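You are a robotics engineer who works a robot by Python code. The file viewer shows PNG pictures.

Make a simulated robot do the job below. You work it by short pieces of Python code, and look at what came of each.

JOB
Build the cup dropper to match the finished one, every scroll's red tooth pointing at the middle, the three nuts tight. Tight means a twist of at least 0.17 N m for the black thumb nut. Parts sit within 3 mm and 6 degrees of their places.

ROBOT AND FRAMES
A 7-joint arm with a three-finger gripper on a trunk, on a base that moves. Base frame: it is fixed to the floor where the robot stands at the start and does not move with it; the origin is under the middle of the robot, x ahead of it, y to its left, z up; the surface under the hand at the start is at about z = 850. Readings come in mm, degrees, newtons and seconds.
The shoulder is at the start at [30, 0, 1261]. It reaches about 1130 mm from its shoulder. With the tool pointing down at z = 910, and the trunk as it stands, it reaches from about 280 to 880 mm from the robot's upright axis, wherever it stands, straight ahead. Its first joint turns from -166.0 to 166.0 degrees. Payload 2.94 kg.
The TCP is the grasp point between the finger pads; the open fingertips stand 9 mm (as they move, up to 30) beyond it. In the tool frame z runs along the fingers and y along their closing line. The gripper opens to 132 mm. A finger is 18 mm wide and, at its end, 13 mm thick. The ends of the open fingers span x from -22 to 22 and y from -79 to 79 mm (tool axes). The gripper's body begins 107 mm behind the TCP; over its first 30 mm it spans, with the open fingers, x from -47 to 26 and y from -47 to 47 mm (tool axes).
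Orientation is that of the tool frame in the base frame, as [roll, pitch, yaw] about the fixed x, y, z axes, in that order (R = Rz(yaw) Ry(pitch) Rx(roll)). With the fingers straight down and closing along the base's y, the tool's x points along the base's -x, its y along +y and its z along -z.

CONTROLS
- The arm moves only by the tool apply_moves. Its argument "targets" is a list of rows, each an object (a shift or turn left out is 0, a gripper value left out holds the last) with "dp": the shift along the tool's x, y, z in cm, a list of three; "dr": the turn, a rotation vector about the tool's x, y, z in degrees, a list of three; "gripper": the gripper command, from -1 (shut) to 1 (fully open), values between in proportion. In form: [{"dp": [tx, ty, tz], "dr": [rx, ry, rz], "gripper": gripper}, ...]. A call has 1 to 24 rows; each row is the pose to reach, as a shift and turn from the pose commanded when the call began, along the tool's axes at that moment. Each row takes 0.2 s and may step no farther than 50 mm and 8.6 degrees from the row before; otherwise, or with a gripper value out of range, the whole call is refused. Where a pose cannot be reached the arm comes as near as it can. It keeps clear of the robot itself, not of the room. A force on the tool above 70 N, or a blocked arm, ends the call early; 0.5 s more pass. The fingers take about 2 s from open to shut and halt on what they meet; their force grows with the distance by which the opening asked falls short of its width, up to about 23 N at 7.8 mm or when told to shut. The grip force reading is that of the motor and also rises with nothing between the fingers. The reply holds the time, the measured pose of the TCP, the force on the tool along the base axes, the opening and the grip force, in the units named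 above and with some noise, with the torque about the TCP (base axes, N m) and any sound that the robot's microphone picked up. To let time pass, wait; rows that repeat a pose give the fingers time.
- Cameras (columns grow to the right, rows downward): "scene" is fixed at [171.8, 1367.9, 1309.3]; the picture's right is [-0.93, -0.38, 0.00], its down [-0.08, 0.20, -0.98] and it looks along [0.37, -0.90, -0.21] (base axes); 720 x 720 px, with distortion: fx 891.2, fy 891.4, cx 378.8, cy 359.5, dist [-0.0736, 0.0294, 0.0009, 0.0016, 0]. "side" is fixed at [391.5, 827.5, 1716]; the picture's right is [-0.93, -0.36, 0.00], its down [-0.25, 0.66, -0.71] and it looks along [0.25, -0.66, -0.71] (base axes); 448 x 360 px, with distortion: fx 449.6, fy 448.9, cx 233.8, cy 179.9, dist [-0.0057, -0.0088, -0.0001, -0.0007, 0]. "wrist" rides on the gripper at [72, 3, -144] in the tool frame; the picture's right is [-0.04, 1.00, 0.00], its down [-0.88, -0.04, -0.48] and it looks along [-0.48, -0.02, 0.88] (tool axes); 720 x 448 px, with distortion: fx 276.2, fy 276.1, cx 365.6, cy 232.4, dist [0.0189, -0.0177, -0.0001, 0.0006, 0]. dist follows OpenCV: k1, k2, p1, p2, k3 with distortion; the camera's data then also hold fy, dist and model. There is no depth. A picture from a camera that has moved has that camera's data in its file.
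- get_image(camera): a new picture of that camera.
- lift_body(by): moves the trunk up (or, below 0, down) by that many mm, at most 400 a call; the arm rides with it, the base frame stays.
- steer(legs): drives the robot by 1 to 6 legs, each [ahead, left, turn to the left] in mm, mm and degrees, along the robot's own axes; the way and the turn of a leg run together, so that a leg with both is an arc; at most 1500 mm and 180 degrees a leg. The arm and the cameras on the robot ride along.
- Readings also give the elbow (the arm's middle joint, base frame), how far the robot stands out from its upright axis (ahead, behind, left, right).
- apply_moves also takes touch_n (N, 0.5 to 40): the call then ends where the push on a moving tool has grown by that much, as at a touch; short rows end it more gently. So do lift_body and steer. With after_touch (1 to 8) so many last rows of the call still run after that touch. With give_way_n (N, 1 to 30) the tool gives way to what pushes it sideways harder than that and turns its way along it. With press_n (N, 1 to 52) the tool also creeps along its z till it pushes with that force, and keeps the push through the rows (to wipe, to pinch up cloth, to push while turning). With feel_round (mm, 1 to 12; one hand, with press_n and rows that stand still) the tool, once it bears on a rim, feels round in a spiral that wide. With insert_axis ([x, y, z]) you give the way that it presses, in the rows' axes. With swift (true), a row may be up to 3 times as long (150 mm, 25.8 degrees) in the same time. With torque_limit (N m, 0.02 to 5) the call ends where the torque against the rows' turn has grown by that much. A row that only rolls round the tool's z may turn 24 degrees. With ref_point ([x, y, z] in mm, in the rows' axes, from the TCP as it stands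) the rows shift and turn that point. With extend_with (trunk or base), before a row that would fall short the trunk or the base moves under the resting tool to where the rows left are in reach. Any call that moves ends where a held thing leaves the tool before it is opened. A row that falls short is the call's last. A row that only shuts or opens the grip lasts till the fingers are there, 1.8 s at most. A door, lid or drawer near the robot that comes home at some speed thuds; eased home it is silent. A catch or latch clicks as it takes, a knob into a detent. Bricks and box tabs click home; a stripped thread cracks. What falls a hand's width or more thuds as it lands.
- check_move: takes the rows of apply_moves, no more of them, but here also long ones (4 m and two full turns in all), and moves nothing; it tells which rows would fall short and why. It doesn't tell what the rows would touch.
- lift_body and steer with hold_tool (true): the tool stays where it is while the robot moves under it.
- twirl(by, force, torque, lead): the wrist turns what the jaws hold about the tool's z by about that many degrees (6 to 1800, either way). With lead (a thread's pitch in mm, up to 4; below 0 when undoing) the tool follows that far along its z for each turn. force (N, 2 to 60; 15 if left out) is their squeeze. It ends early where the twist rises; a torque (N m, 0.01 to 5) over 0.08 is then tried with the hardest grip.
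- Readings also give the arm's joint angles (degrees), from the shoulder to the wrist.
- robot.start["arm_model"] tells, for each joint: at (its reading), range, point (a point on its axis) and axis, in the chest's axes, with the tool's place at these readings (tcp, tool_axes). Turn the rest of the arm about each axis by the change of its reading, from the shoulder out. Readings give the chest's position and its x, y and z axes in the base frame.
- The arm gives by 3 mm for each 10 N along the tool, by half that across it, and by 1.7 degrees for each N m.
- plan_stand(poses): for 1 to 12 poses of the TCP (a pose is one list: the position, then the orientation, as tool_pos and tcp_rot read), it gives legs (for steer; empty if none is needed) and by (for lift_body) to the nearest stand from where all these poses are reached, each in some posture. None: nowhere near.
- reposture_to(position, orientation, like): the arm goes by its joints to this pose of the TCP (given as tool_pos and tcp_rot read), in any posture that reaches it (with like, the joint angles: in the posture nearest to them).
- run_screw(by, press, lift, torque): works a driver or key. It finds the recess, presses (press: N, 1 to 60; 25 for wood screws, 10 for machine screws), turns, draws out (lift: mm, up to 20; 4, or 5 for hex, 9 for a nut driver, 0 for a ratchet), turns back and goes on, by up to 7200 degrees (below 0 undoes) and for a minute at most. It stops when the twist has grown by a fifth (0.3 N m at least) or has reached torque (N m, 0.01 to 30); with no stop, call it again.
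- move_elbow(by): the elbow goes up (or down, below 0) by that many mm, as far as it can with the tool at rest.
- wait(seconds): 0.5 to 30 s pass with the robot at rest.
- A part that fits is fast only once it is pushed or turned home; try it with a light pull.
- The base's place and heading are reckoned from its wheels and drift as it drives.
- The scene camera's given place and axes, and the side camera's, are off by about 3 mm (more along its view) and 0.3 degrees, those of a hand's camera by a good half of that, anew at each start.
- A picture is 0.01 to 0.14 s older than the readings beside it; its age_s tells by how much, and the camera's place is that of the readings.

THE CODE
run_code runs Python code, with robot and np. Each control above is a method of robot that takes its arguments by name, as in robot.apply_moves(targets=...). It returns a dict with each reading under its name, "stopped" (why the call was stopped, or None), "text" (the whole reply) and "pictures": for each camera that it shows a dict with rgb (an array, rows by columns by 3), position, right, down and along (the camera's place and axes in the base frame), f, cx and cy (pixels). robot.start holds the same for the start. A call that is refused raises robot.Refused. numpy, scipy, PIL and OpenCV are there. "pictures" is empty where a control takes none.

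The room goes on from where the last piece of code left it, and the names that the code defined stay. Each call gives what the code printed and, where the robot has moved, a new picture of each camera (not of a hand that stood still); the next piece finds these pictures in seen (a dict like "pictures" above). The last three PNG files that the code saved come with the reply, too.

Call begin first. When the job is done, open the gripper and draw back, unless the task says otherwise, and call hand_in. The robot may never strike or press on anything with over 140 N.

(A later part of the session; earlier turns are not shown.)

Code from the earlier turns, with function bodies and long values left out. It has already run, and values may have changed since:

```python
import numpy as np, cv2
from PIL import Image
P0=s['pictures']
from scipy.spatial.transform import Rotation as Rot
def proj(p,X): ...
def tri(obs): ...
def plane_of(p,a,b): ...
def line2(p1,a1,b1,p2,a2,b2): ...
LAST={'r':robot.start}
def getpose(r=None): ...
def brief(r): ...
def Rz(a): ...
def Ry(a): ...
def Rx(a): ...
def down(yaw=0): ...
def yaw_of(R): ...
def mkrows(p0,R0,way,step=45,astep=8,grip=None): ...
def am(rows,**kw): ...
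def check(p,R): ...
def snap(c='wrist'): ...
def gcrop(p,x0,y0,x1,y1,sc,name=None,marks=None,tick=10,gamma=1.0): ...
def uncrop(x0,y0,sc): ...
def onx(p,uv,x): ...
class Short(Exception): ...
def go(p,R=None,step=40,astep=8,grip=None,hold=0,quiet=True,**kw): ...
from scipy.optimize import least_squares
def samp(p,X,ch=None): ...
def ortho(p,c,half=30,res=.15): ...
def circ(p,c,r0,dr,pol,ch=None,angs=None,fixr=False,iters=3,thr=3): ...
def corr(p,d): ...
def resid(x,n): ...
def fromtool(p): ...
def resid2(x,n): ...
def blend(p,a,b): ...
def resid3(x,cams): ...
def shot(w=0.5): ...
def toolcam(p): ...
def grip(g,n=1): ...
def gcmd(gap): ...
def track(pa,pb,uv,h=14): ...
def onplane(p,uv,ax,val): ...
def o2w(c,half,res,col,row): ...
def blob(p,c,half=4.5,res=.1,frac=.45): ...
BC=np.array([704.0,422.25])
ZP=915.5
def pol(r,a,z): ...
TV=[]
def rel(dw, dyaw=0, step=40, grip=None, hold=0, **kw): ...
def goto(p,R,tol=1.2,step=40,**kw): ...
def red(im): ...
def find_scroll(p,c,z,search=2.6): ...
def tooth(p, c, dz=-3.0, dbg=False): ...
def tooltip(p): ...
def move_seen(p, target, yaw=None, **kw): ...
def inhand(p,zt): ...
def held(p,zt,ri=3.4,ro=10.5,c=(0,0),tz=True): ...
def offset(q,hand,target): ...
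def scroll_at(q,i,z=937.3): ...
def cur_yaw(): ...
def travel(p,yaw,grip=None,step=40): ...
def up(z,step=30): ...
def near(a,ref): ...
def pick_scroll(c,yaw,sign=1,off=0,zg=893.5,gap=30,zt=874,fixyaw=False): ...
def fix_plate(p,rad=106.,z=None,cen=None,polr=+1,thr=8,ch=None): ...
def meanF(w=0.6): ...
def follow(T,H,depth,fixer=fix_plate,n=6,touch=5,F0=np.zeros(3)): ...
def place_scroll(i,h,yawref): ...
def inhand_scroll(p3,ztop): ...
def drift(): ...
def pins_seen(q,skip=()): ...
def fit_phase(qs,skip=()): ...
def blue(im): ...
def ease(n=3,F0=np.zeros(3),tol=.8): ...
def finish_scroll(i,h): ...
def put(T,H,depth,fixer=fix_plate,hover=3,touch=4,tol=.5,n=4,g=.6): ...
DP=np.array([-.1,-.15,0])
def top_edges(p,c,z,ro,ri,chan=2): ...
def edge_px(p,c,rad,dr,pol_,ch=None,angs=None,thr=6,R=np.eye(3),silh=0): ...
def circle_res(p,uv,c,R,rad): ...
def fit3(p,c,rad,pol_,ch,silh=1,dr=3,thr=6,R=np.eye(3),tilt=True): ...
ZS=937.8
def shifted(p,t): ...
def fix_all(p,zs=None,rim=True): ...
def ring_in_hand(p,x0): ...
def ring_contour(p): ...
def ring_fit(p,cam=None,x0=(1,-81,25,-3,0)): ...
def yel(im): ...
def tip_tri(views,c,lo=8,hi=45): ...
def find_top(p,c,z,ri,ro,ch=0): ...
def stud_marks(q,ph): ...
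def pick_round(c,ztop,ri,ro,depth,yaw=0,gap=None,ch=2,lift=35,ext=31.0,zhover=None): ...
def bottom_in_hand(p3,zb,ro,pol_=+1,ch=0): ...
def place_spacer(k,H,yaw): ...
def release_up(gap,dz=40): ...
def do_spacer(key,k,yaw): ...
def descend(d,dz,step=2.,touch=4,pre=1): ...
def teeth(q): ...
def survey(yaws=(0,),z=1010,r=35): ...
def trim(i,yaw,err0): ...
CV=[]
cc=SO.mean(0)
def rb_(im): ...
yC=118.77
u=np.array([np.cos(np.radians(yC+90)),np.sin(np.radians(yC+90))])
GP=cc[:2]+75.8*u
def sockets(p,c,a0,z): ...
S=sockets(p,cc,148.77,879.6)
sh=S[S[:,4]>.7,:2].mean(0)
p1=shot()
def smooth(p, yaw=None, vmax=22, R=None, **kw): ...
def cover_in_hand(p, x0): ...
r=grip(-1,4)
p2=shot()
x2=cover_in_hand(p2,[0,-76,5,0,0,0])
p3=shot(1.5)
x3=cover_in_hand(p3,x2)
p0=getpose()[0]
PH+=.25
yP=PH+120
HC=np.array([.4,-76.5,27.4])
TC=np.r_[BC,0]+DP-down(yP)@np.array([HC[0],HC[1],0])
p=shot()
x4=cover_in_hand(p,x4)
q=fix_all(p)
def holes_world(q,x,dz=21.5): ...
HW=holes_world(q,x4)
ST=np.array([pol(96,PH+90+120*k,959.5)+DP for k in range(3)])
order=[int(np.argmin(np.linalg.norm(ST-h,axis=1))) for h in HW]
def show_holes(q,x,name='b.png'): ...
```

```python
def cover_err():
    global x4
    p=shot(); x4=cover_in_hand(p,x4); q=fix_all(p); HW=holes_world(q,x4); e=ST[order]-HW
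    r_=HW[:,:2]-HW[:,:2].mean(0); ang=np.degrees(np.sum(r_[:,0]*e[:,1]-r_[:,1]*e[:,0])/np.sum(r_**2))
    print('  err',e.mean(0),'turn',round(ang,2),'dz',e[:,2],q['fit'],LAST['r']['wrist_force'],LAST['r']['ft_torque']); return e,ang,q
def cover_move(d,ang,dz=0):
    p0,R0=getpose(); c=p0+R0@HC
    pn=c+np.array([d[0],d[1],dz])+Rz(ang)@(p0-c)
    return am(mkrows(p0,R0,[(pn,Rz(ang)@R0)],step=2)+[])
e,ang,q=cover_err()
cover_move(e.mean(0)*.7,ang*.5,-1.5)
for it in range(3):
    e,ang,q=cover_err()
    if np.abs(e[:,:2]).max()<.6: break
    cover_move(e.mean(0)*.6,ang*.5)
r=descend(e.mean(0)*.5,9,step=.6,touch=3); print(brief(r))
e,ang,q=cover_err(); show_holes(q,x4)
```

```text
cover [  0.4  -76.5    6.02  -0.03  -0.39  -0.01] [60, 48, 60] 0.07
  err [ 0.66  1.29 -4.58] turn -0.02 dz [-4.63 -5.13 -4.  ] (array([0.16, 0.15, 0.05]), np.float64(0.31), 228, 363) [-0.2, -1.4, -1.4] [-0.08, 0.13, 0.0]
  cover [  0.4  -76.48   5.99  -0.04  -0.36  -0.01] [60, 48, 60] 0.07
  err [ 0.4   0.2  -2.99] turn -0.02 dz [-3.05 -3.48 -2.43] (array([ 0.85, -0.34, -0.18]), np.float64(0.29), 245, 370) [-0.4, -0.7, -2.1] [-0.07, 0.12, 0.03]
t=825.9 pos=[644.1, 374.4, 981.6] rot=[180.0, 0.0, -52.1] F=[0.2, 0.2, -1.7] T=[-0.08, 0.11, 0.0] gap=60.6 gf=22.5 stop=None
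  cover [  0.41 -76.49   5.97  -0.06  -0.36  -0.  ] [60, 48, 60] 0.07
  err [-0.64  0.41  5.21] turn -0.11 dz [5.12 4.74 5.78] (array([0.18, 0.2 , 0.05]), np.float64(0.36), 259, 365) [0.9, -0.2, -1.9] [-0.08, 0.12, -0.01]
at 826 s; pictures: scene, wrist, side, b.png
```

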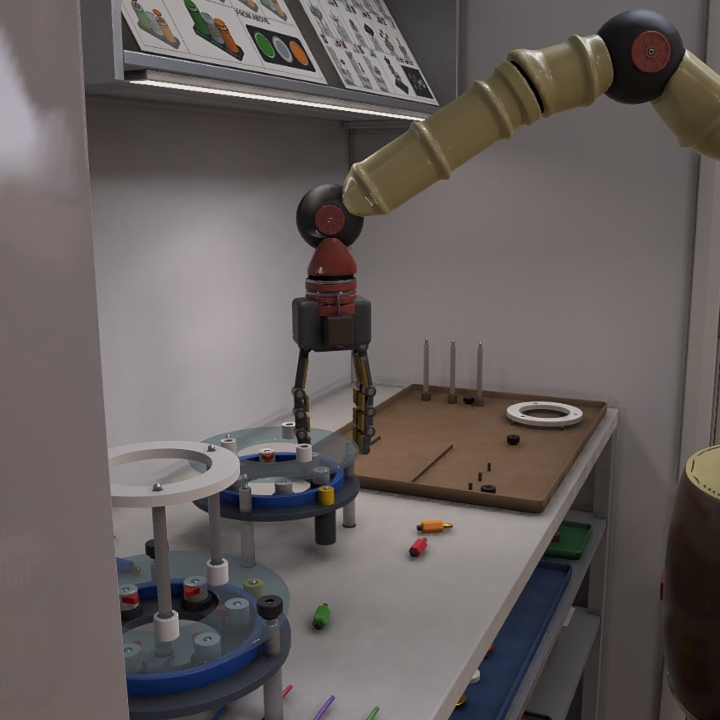

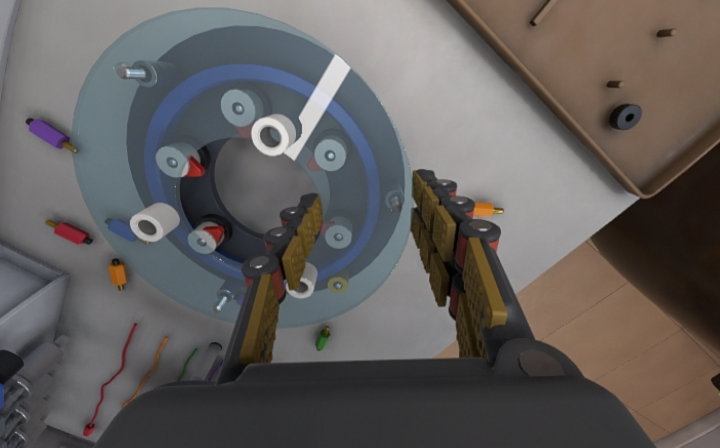

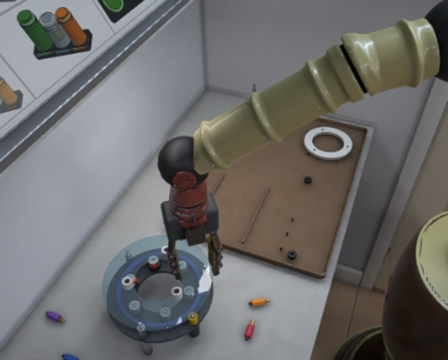

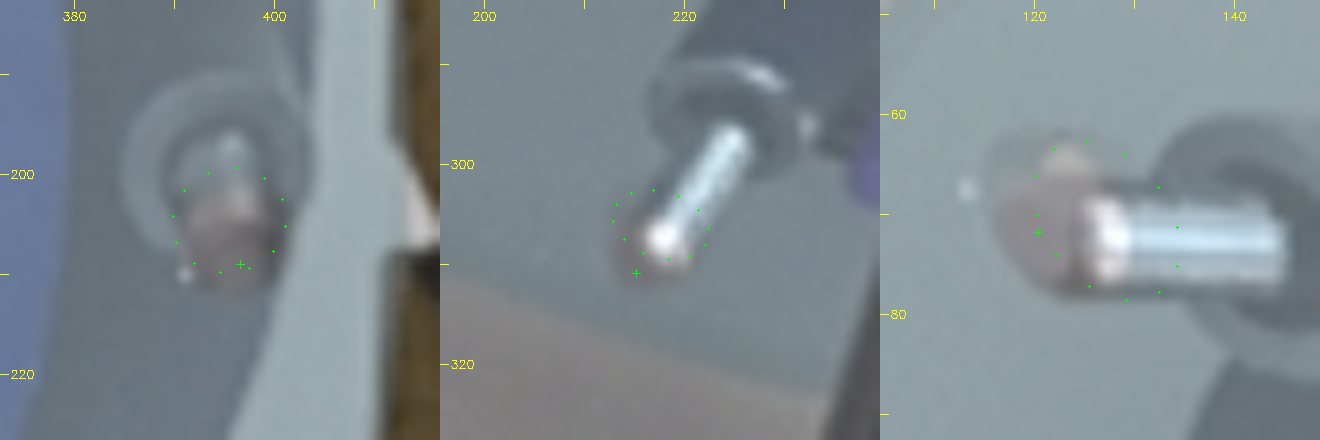

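```python
r=descend([-.35,.25],14,step=.7,touch=3.5); print(brief(r))
e,ang,q=cover_err()
if e[:,2].mean()<14:
    r=descend([0,0],5,step=.5,touch=4); print(brief(r)); e,ang,q=cover_err()
if e[:,2].mean()>=14:
    grip(gcmd(70),3); rel([0,0,20],step=5); up(1015)
    p=shot(); q=fix_all(p); print(q['fit'],teeth(q))
gcrop(snap('scene'),190,420,370,550,6,'b.png')
```

```text
t=831.3 pos=[643.7, 376.3, 969.7] rot=[-179.9, 0.1, -52.1] F=[-0.4, -0.3, 0.5] T=[-0.08, 0.04, 0.01] gap=60.6 gf=22.6 stop=stopped in row 22: the force on the tool changed by as much as was asked; the commanded pose now lies on the row's line, as far along as the tool got
  cover [  0.38 -76.49   5.96  -0.08  -0.4   -0.03] [60, 47, 60] 0.07
  err [-0.12 -1.74 16.2 ] turn -0.05 dz [16.24 15.59 16.76] (array([0.48, 0.43, 0.51]), np.float64(0.44), 246, 370) [-0.3, -0.1, 0.4] [-0.11, 0.07, 0.03]
code68:4: RuntimeWarning: All-NaN slice encountered
  def teeth(q): return np.array([float(np.nanmedian(scroll_at(q,i,937.8)[3])) for i in range(6)])
(array([ 0.09,  0.51, -0.13]), np.float64(0.31), 251, 376) [ 2.84 -0.54 16.29 -0.66   nan -2.79]
at 836 s; pictures: scene, wrist, side, b.png
```

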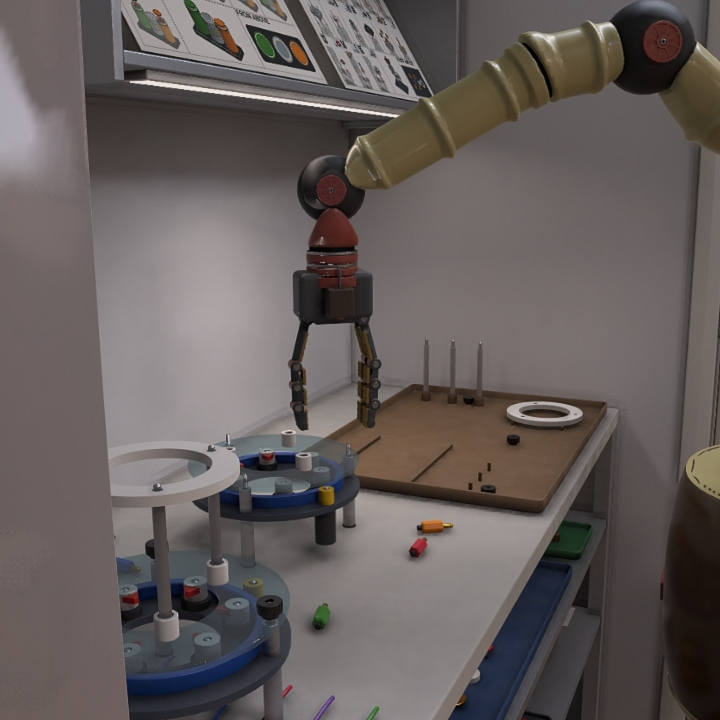

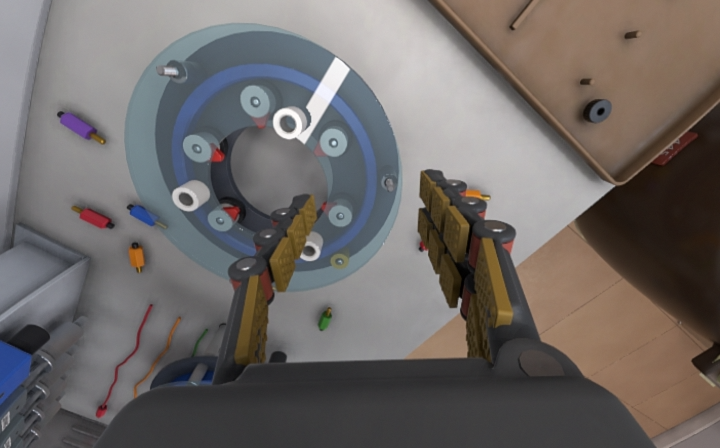

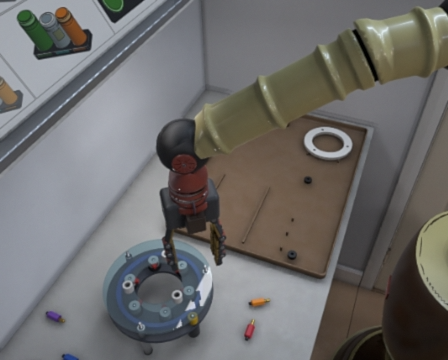

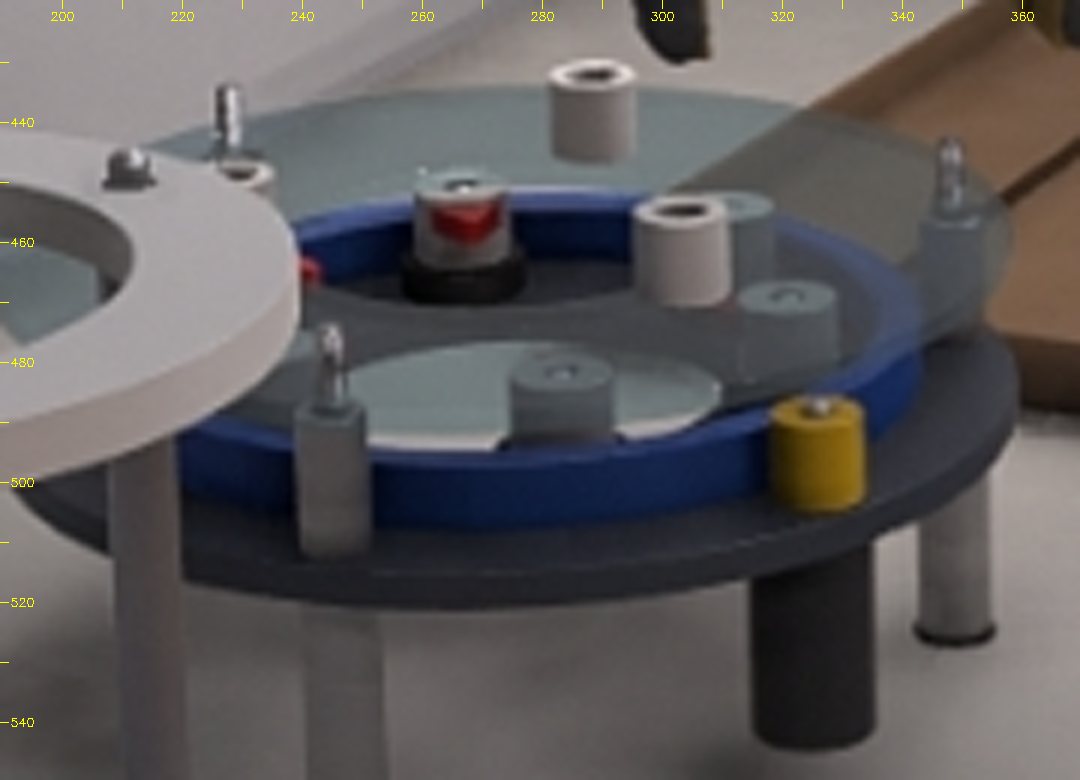

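```python
def cover_world(q,x0=None):
    x=np.array([BC[0],BC[1],965,0,0,PH+30] if x0 is None else x0,float); x0=x.copy()
    loc=[57*np.array([np.cos(np.radians(a)),np.sin(np.radians(a)),0]) for a in (0,120,240)]
    mk=lambda x:Rot.from_rotvec(np.radians([x[3],x[4],0])).as_matrix()@Rz(x[5])
    for it in range(3):
        R=mk(x); dr=(3,1.5,1)[it]
        E=[edge_px(q,x[:3]+R@l,9.5,dr,-1,0,angs=np.arange(0,360,6),thr=12,R=R) for l in loc]
        s=least_squares(lambda x:np.concatenate([circle_res(q,e,x[:3]+mk(x)@l,mk(x),9.47) for e,l in zip(E,loc) if len(e)]+[(x-x0)*.02]),x,loss='cauchy',f_scale=.2); x=s.x
    return x,[len(e) for e in E]
qs=[]
for y in (128,8,-112):
    c=np.r_[BC,1010]+Rz(y)@np.array([45,0,0])
    travel(c,y,grip=1); p=shot(); q=fix_all(p); qs.append(q); print(q['fit'],cover_world(q))
def teeth_pic(qs,name):
    rows=[]
    for q in qs:
        row=[]
        for i in range(6):
            th=PH+q['dph']+60*i; c=pol(62,th,934.8)+DP
            o=ortho(q,c,22,.2); M=cv2.getRotationMatrix2D((109.5,109.5),-th,1); o=cv2.warpAffine(o,M,(220,220),flags=cv2.INTER_CUBIC)
            for yy in range(0,220,8): o[yy:yy+2,110]=(0,255,0)
            row.append(o)
        rows.append(np.hstack(row))
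    Image.fromarray(np.vstack(rows)).save(name)
teeth_pic(qs,'b.png')
Image.fromarray(ortho(qs[1],[BC[0],BC[1],945],115,.23)).save('a.png')
```

```text
(array([ 0.61, -0.09, -0.52]), np.float64(0.19), 291, 372) (array([704.35, 422.78, 964.9 ,   0.34,  -0.03,  37.84]), [60, 60, 60])
(array([-0.24,  0.02,  0.2 ]), np.float64(0.15), 296, 376) (array([704.65, 422.63, 964.86,   0.02,   0.02,  37.91]), [60, 60, 60])
(array([ 0.58, -0.02, -0.53]), np.float64(0.22), 277, 372) (array([704.27, 422.54, 964.85,   0.22,  -0.31,  37.86]), [60, 60, 55])
at 847 s; pictures: scene, wrist, side, b.png, a.png
```

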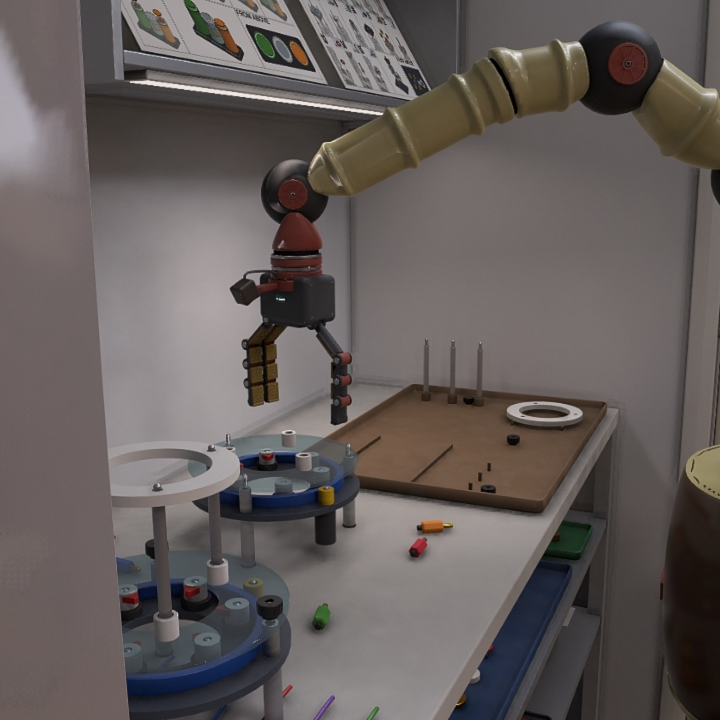

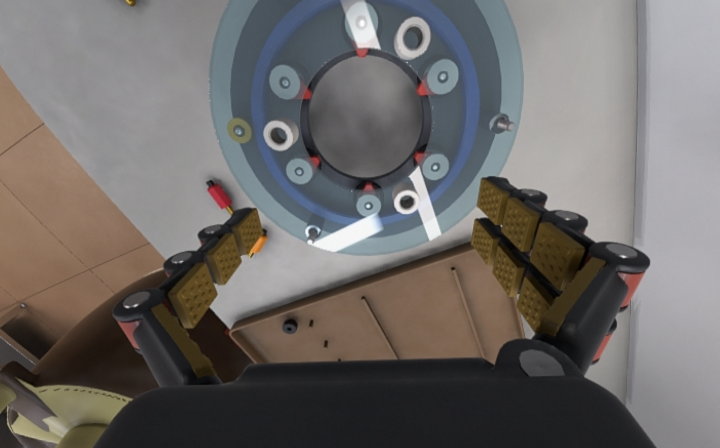

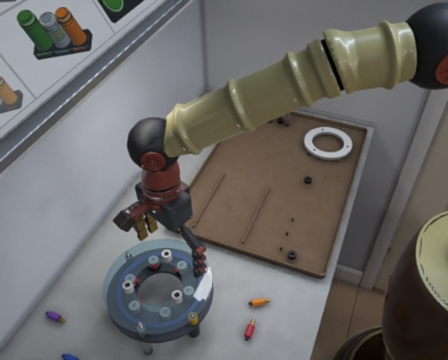

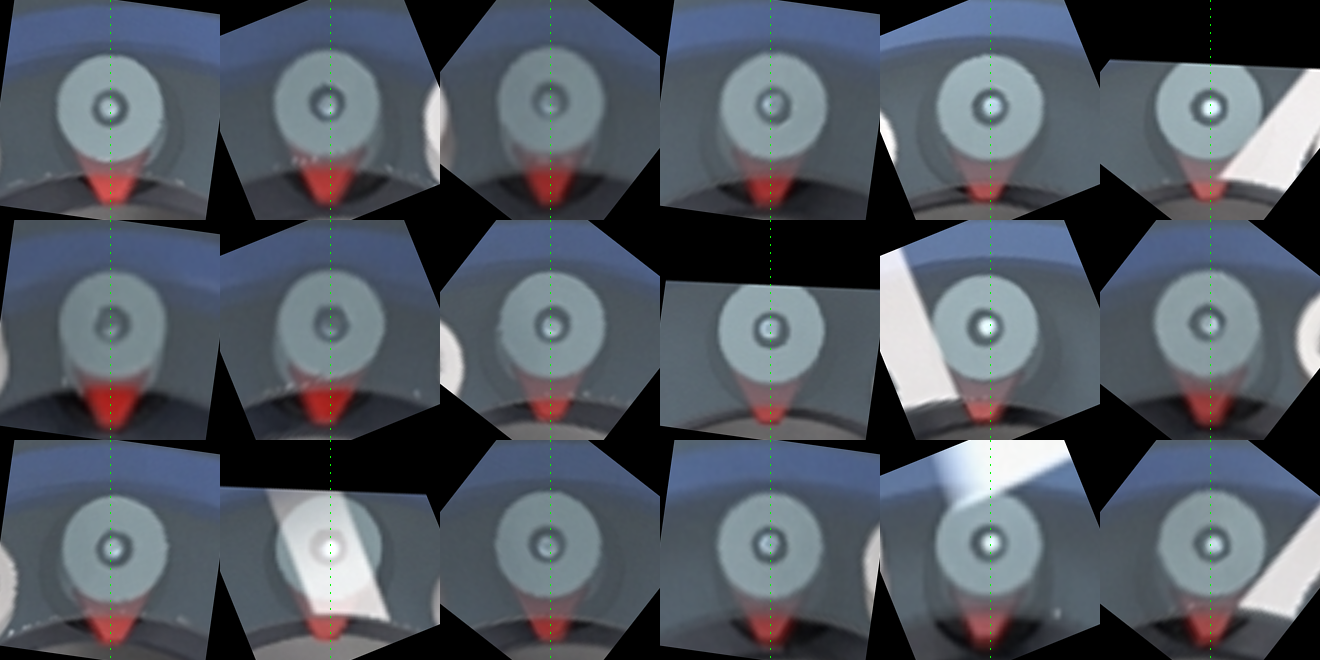

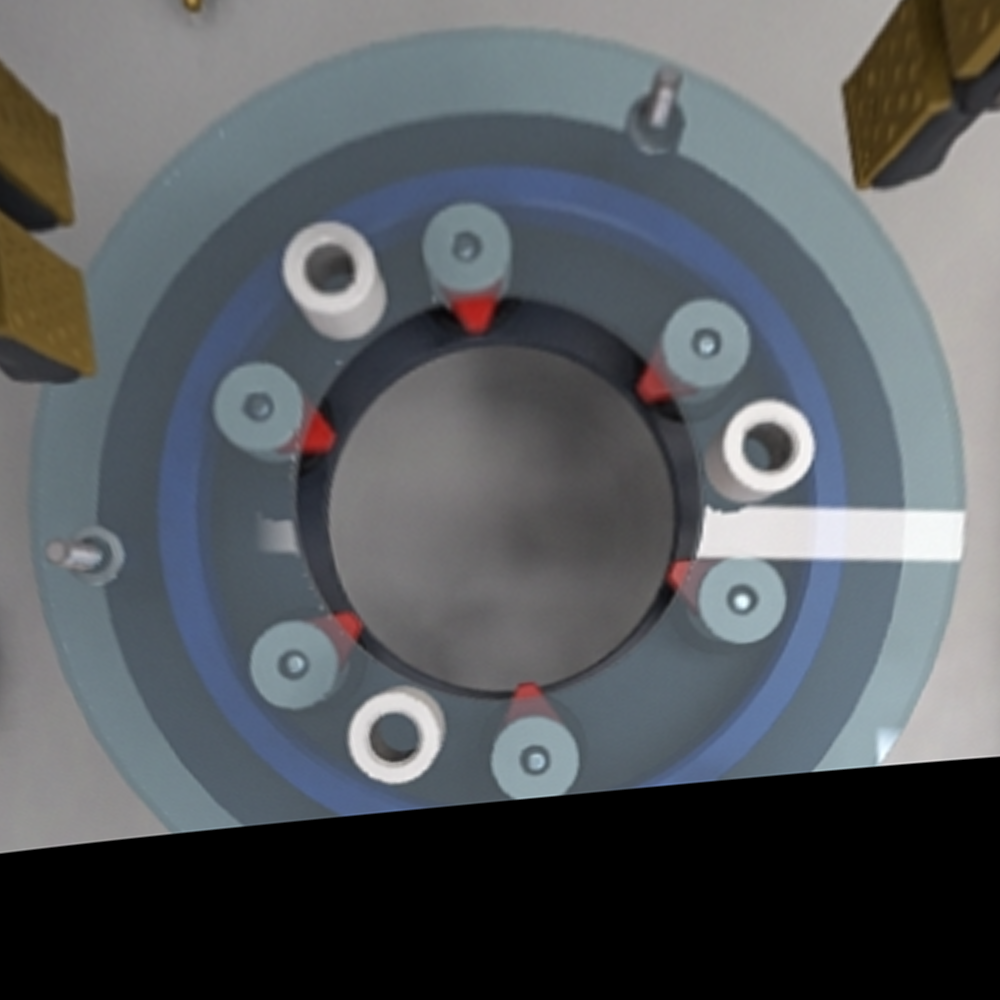

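```python
PH=7.87
up(1020); travel([507,-46,1000],-90,grip=gcmd(32)); goto([507,-46,915],down(-90)); na=shot()
travel([507,-46,915],0); goto([507,-46,910],down(0)); nb=shot()
obs=[]
for p in (na,nb):
    c1,r1,e1,q1=circ(p,[507,-46,864],3,2.6,+1,ch=2,iters=5); print(c1,r1,q1); obs.append((p,proj(p,c1)))
X,e=tri(obs); print(X,e)
for p,y in ((na,-90),(nb,0)):
    print(circ(p,X,10.5,2,+1,ch=0,angs=y+np.arange(-80,81,4)),circ(p,[X[0],X[1],851.5],10.5,2.5,+1,ch=0,angs=y+180+np.arange(-60,61,4)))
Image.fromarray(np.hstack([gcrop(p,335,165,400,225,9,gamma=.6) for p in (na,nb)])).save('a.png')
Image.fromarray(np.hstack([gcrop(P0['scene'],250,588,290,640,12,gamma=.6),gcrop(snap('scene'),468,465,508,517,12,gamma=.6)])).save('b.png')
```

```text
[507.93 -46.86 864.  ] 3.501040131942318 1.0
[506.86 -47.3  864.  ] 3.617578258167706 1.0
[507.78 -47.48 861.97] [0.19, 0.19]
(array([507.84, -47.49, 861.97]), np.float64(10.837887371434272), 0.04928896111051806, 1.0) (array([507.86, -48.4 , 851.5 ]), np.float64(10.992356561667066), 0.07148010697651941, 1.0)
(array([507.38, -47.51, 861.97]), np.float64(11.144317711735988), 0.09494380136404779, 0.9024390243902439) (array([507.58, -47.39, 851.5 ]), np.float64(10.376317684453246), 0.02666237635283686, 1.0)
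at 859 s; pictures: scene, wrist, side, a.png, b.png
```

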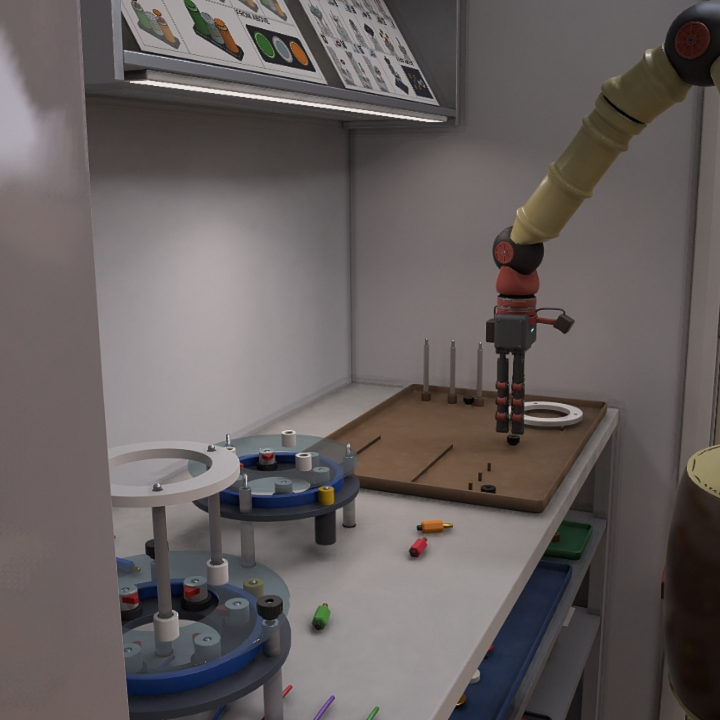

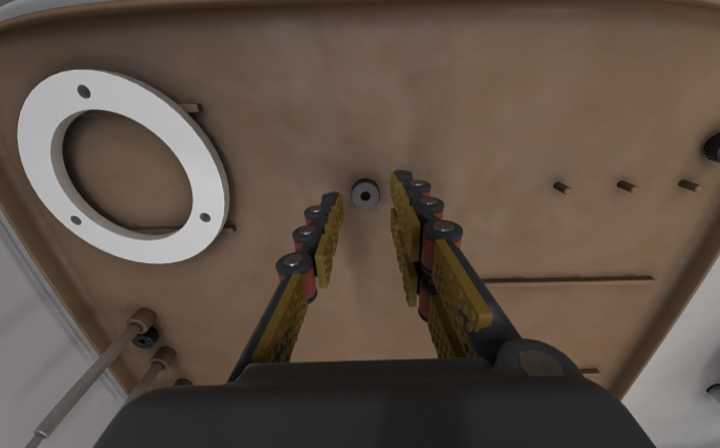

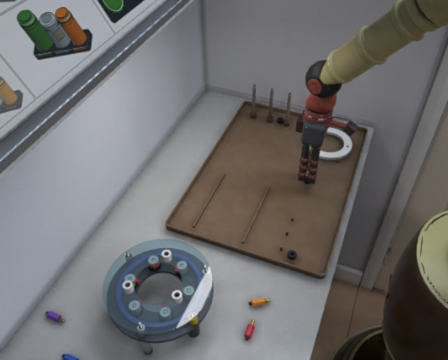

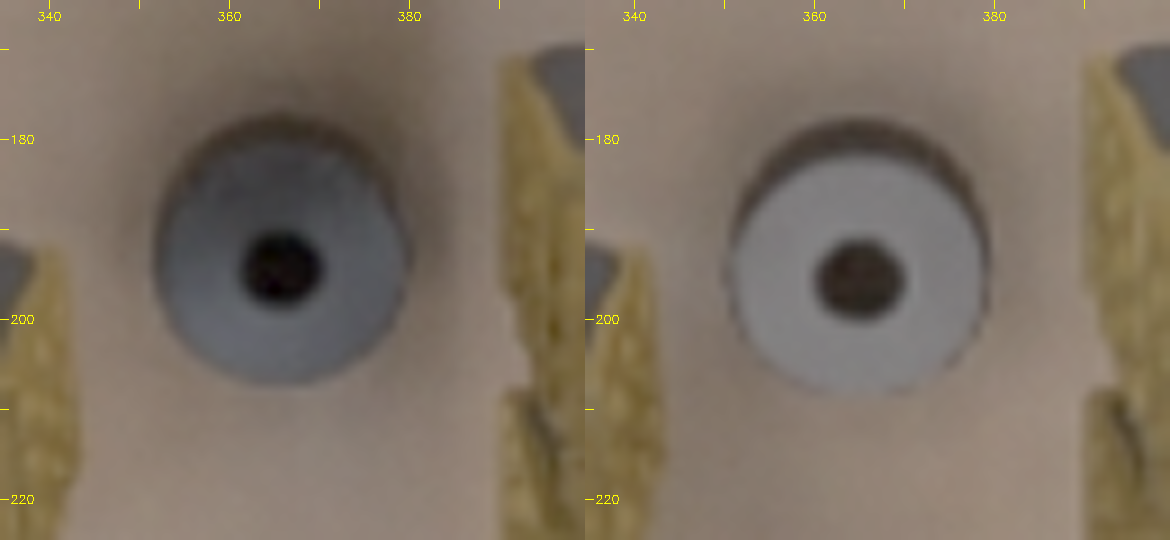

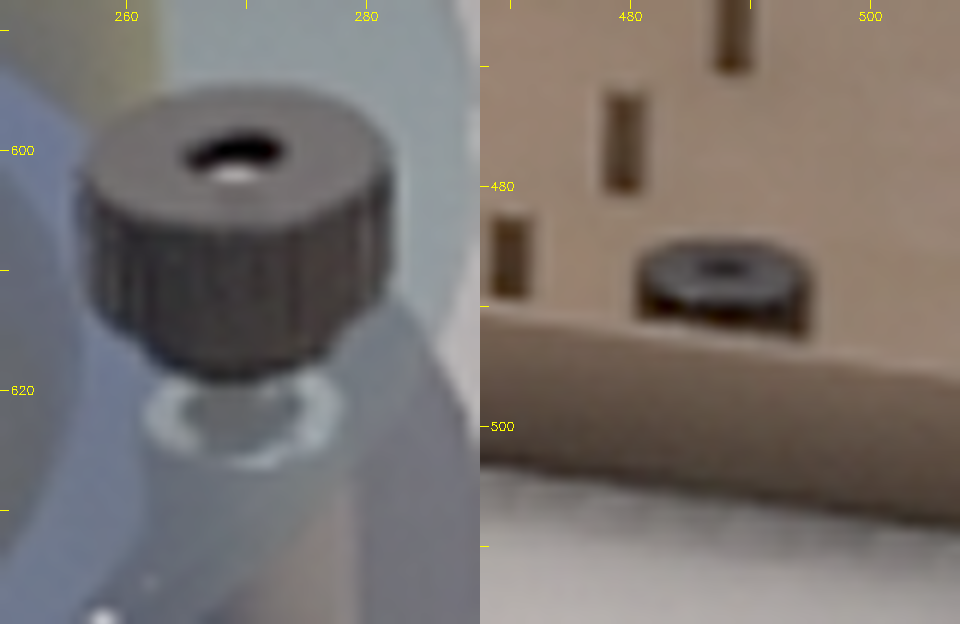

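```python
Image.fromarray(np.hstack([gcrop(P0['scene'],498,425,528,455,14,gamma=.6),gcrop(P0['scene'],454,386,484,416,14,gamma=.6),gcrop(TV[0],670,125,712,167,10,gamma=.6)])).save('b.png')
def find_nut(p,c,z,yaw):
    c1,r1,e1,q1=circ(p,[c[0],c[1],z],3.5,2.6,+1,ch=2,iters=5,thr=2)
    return c1,round(r1,2),round(q1,2)
f=find_nut(nb,X,864.5,0); print(f)
r=move_seen(nb,[f[0][0],f[0][1],887.5],step=4,touch_n=5); print(brief(r))
p1=shot(); print(find_nut(p1,f[0],864.5,0),tooltip(p1))
r=grip(-1,3); p2=shot(); ztN=tooltip(p2)[2]; print(brief(LAST['r']),ztN)
rel([0,0,30],step=10); p3=shot()
for z in (ztN-866,ztN-864.5,ztN-863): print(z,find_nut(toolcam(p3),[0,.8],z,0))
Image.fromarray(np.hstack([gcrop(q,325,160,410,250,5,gamma=.6) for q in (p1,p2,p3)])).save('a.png')
```

```text
(array([506.66, -47.29, 864.5 ]), np.float64(3.61), 1.0)
t=860.4 pos=[505.6, -46.6, 886.7] rot=[-179.9, -0.1, 179.9] F=[-0.8, -0.7, -0.3] T=[0.04, -0.01, -0.01] gap=31.9 gf=0.0 stop=None
(array([507.18, -47.23, 864.5 ]), np.float64(3.57), 1.0) [505.42 -46.49 887.26]
t=862.8 pos=[506.0, -46.2, 886.5] rot=[-179.9, -0.1, -180.0] F=[0.0, 0.3, 0.4] T=[0.01, -0.01, 0.0] gap=20.0 gf=22.9 stop=None 887.0905784000167
21.09057840001674 (array([-0.61,  0.78, 21.09]), np.float64(3.53), 0.82)
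22.59057840001674 (array([-1.28,  0.76, 22.59]), np.float64(3.56), 0.82)
24.09057840001674 (array([-1.95,  0.75, 24.09]), np.float64(3.59), 0.82)
at 864 s; pictures: scene, wrist, side, b.png, a.png
```

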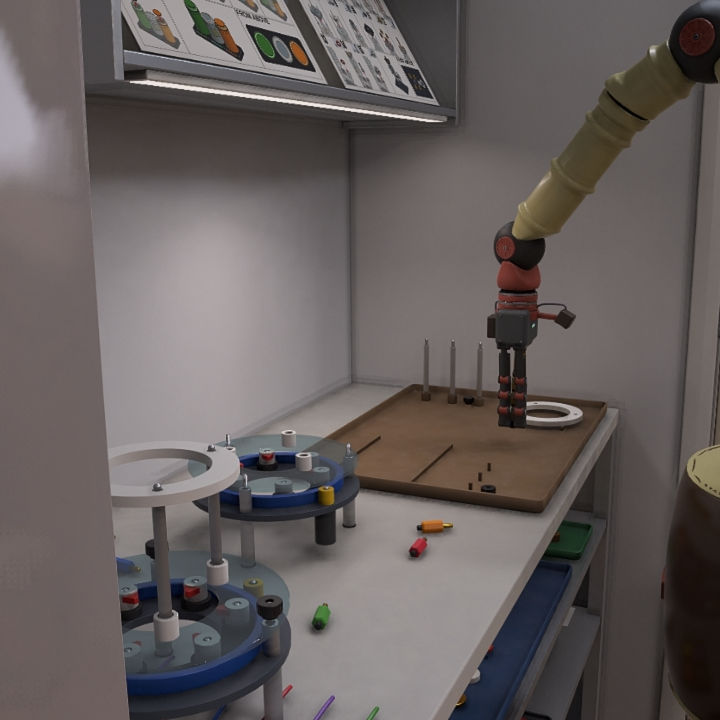

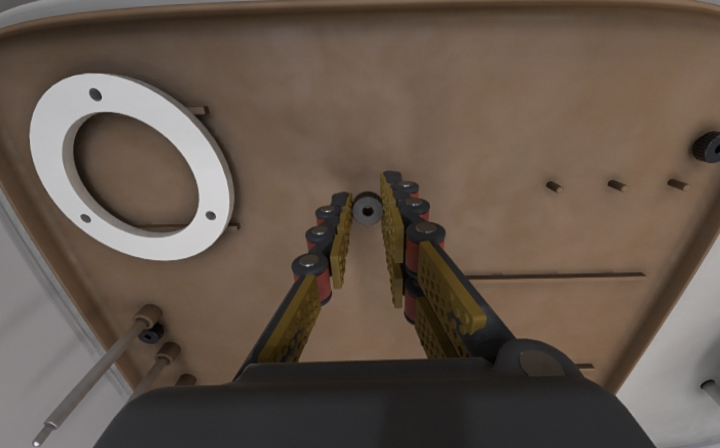

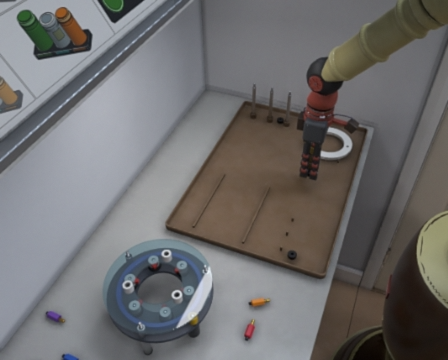

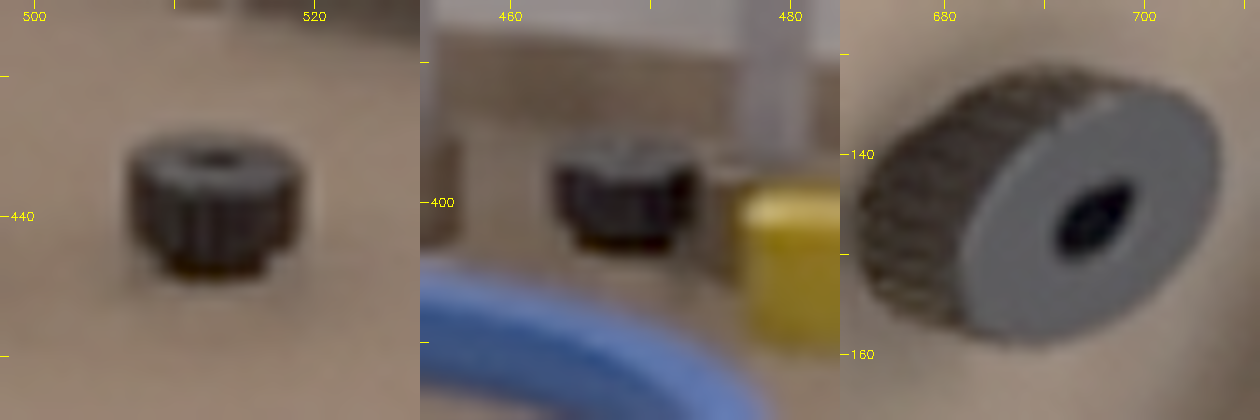

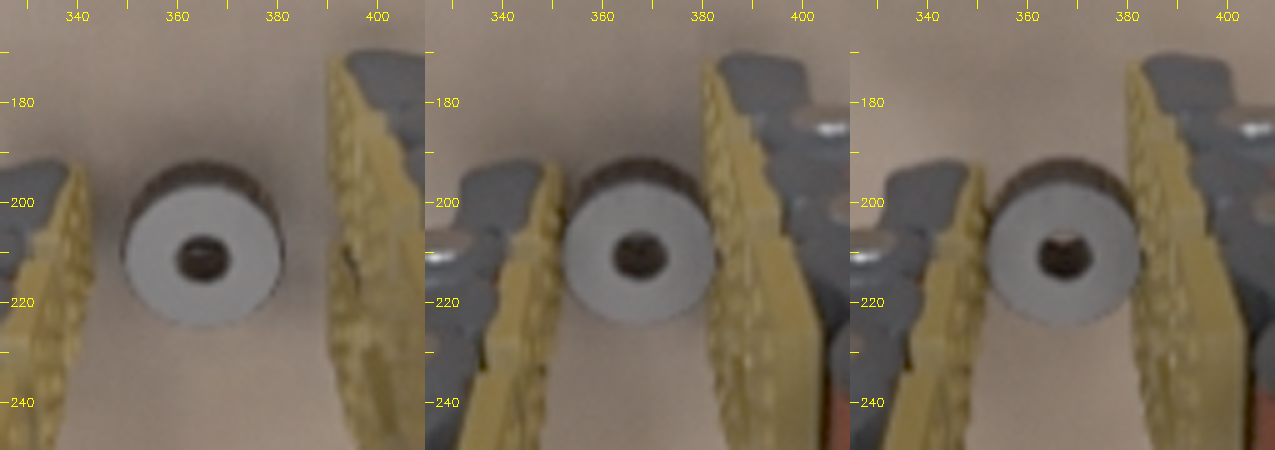

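```python
HN=[-.8,.78,35.6]
def stud(k,z=959.5): return pol(96,PH+90+120*k,z)+DP
def nut_on(k,H,yaw):
    T=stud(k)
    up(1025); travel([T[0],T[1],1025],yaw)
    goto([T[0],T[1],959.5+H[2]+9],down(yaw))
    p=shot(); q=fix_all(p); print(q['fit'])
    gcrop(q,320,150,420,230,9,'a.png',marks=[proj(q,T),proj(q,stud(k,947.5))],gamma=.7)
    ok,d,q=put(T,H,8,fixer=fix_all,hover=3,touch=3.5)
    return d,q
d,q=nut_on(1,HN,170)
gcrop(snap('scene'),320,420,380,480,12,'b.png',gamma=.7)
```

```text
(array([-0.16, -0.41,  0.56]), np.float64(0.2), 216, 312)
  off [ 1.55 -0.55 -9.44] (array([-0.17, -0.42,  0.58]), np.float64(0.21), 216, 311)
  off [ 0.25 -1.21 -3.12] (array([ 0.67,  0.22, -0.47]), np.float64(0.23), 210, 310)
  off [ 0.29  0.33 -3.33] (array([0.35, 0.16, 1.25]), np.float64(0.31), 207, 312)
  in [-0.21 -0.22  7.1 ] t=883.5 pos=[630.8, 364.0, 987.3] rot=[180.0, 0.2, -10.3] F=[2.7, 0.1, -0.2] T=[-0.13, -0.05, 0.02] gap=19.8 gf=22.3 stop=None stopped in row 14: the force on the tool changed by as much as was asked; the commanded pose now lies on the row's line, as far along as the tool got
at 884 s; pictures: scene, wrist, side, a.png, b.png
```

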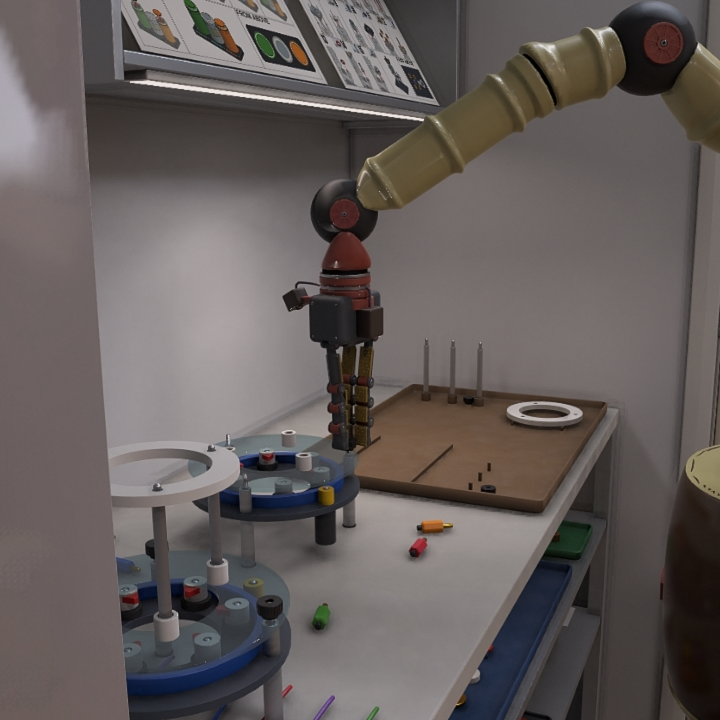

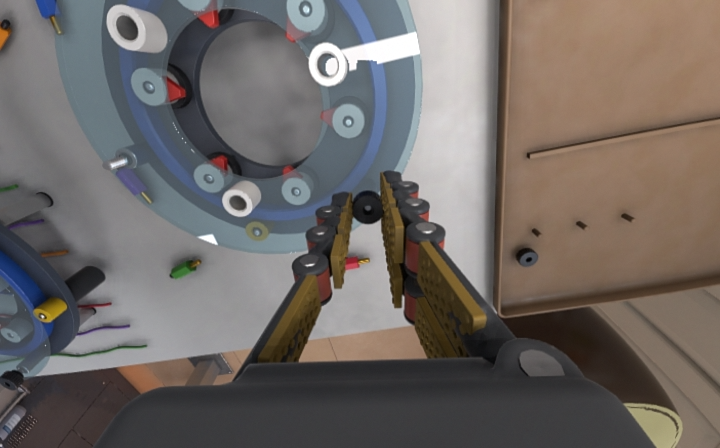

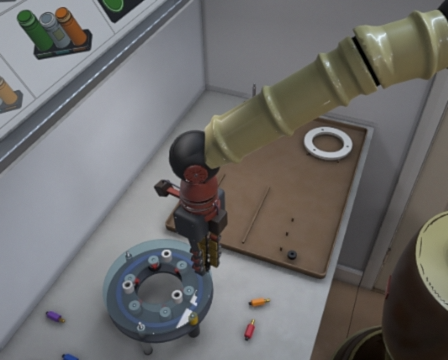

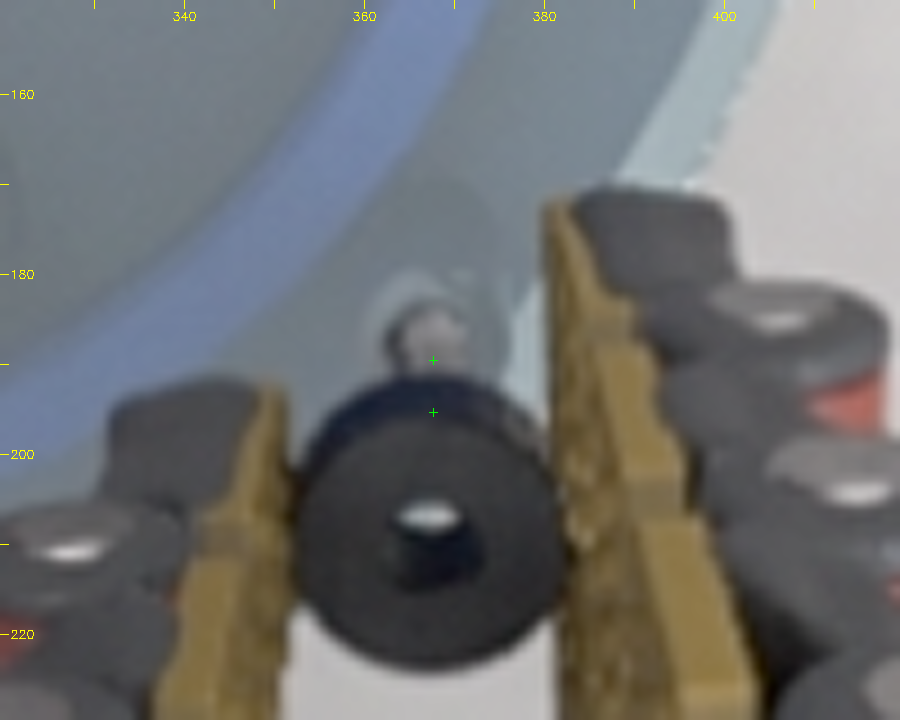

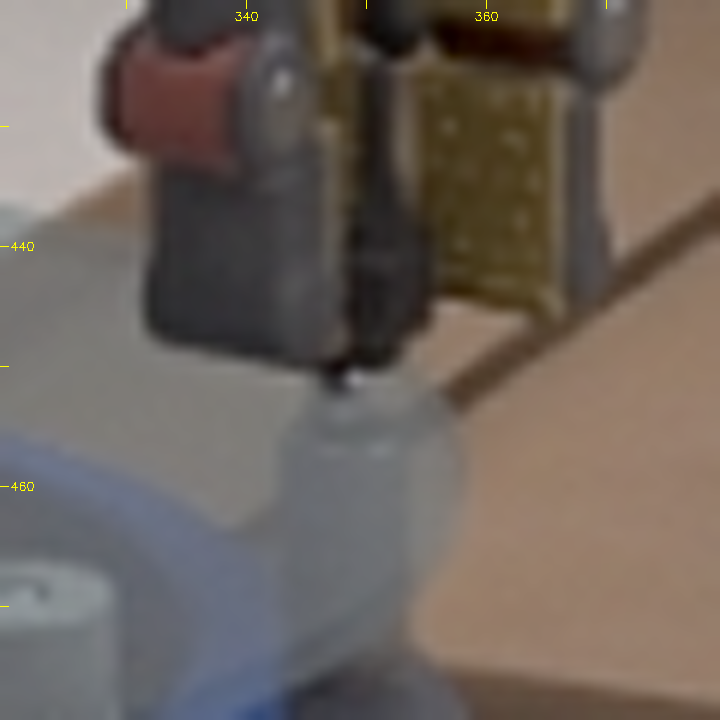

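```python
print(meanF(1.0),brief(LAST['r']))
ease(3,tol=.9)
T=stud(1)
r=descend([0,0],5,step=.4,touch=4,pre=0); print(brief(r))
p=shot(1.0); q=fix_all(p); print(offset(q,HN,T),q['fit'],brief(LAST['r']))
print(LAST['r']['text'])
gcrop(q,320,150,420,240,9,'a.png',gamma=.6)
gcrop(snap('scene'),320,420,380,480,12,'b.png',gamma=.7)
```

```text
[ 3.7  0.2 -0.3] t=884.5 pos=[630.7, 364.0, 987.3] rot=[-179.9, 0.1, -10.3] F=[3.7, 0.2, -0.3] T=[-0.14, -0.05, -0.02] gap=19.8 gf=23.2 stop=None
  eased [-2.4  0.2 -0.3]
t=890.9 pos=[630.8, 364.0, 987.2] rot=[-179.9, 0.6, -10.2] F=[-2.8, 1.6, -0.2] T=[-0.04, 0.08, -0.01] gap=19.8 gf=23.0 stop=stopped in row 7: the force on the tool changed by as much as was asked; the commanded pose now lies on the row's line, as far along as the tool got
[-0.07 -0.11  7.09] (array([-0.57, -0.69,  0.39]), np.float64(0.26), 185, 301) t=891.9 pos=[630.8, 364.0, 987.2] rot=[-179.9, 0.6, -10.2] F=[-2.7, 2.1, 0.4] T=[-0.06, 0.08, -0.01] gap=19.8 gf=22.6 stop=None
t: 891.9
tool_pos: [630.8, 364.0, 987.2]
tcp_rot: [-179.9, 0.6, -10.2]
wrist_force: [-2.7, 2.1, 0.4]
mean force: [-1.98, 1.83, 0.1]
ft_torque: [-0.06, 0.08, -0.01]
finger_gap: 19.8
grasp_force: 22.6
joint angles: [-24.4, 15.8, 25.7, 81.8, 0.4, 56.8, -146.1]
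elbow: [289.7, 209.2, 1447.4]
trunk travel left (down, up): [-160.0, 380.0]
robot x, y, heading: [39.9, 109.8, -0.3]
stands out: [684.0, 273.0, 313.0, 270.0]
chest position: [45.6, 116.4, 1096.3]
chest axes: [[1.0, -0.0073, -0.0042], [0.0073, 1.0, -0.0031], [0.0042, 0.003, 1.0]]
at 892 s; pictures: scene, wrist, side, a.png, b.png
```

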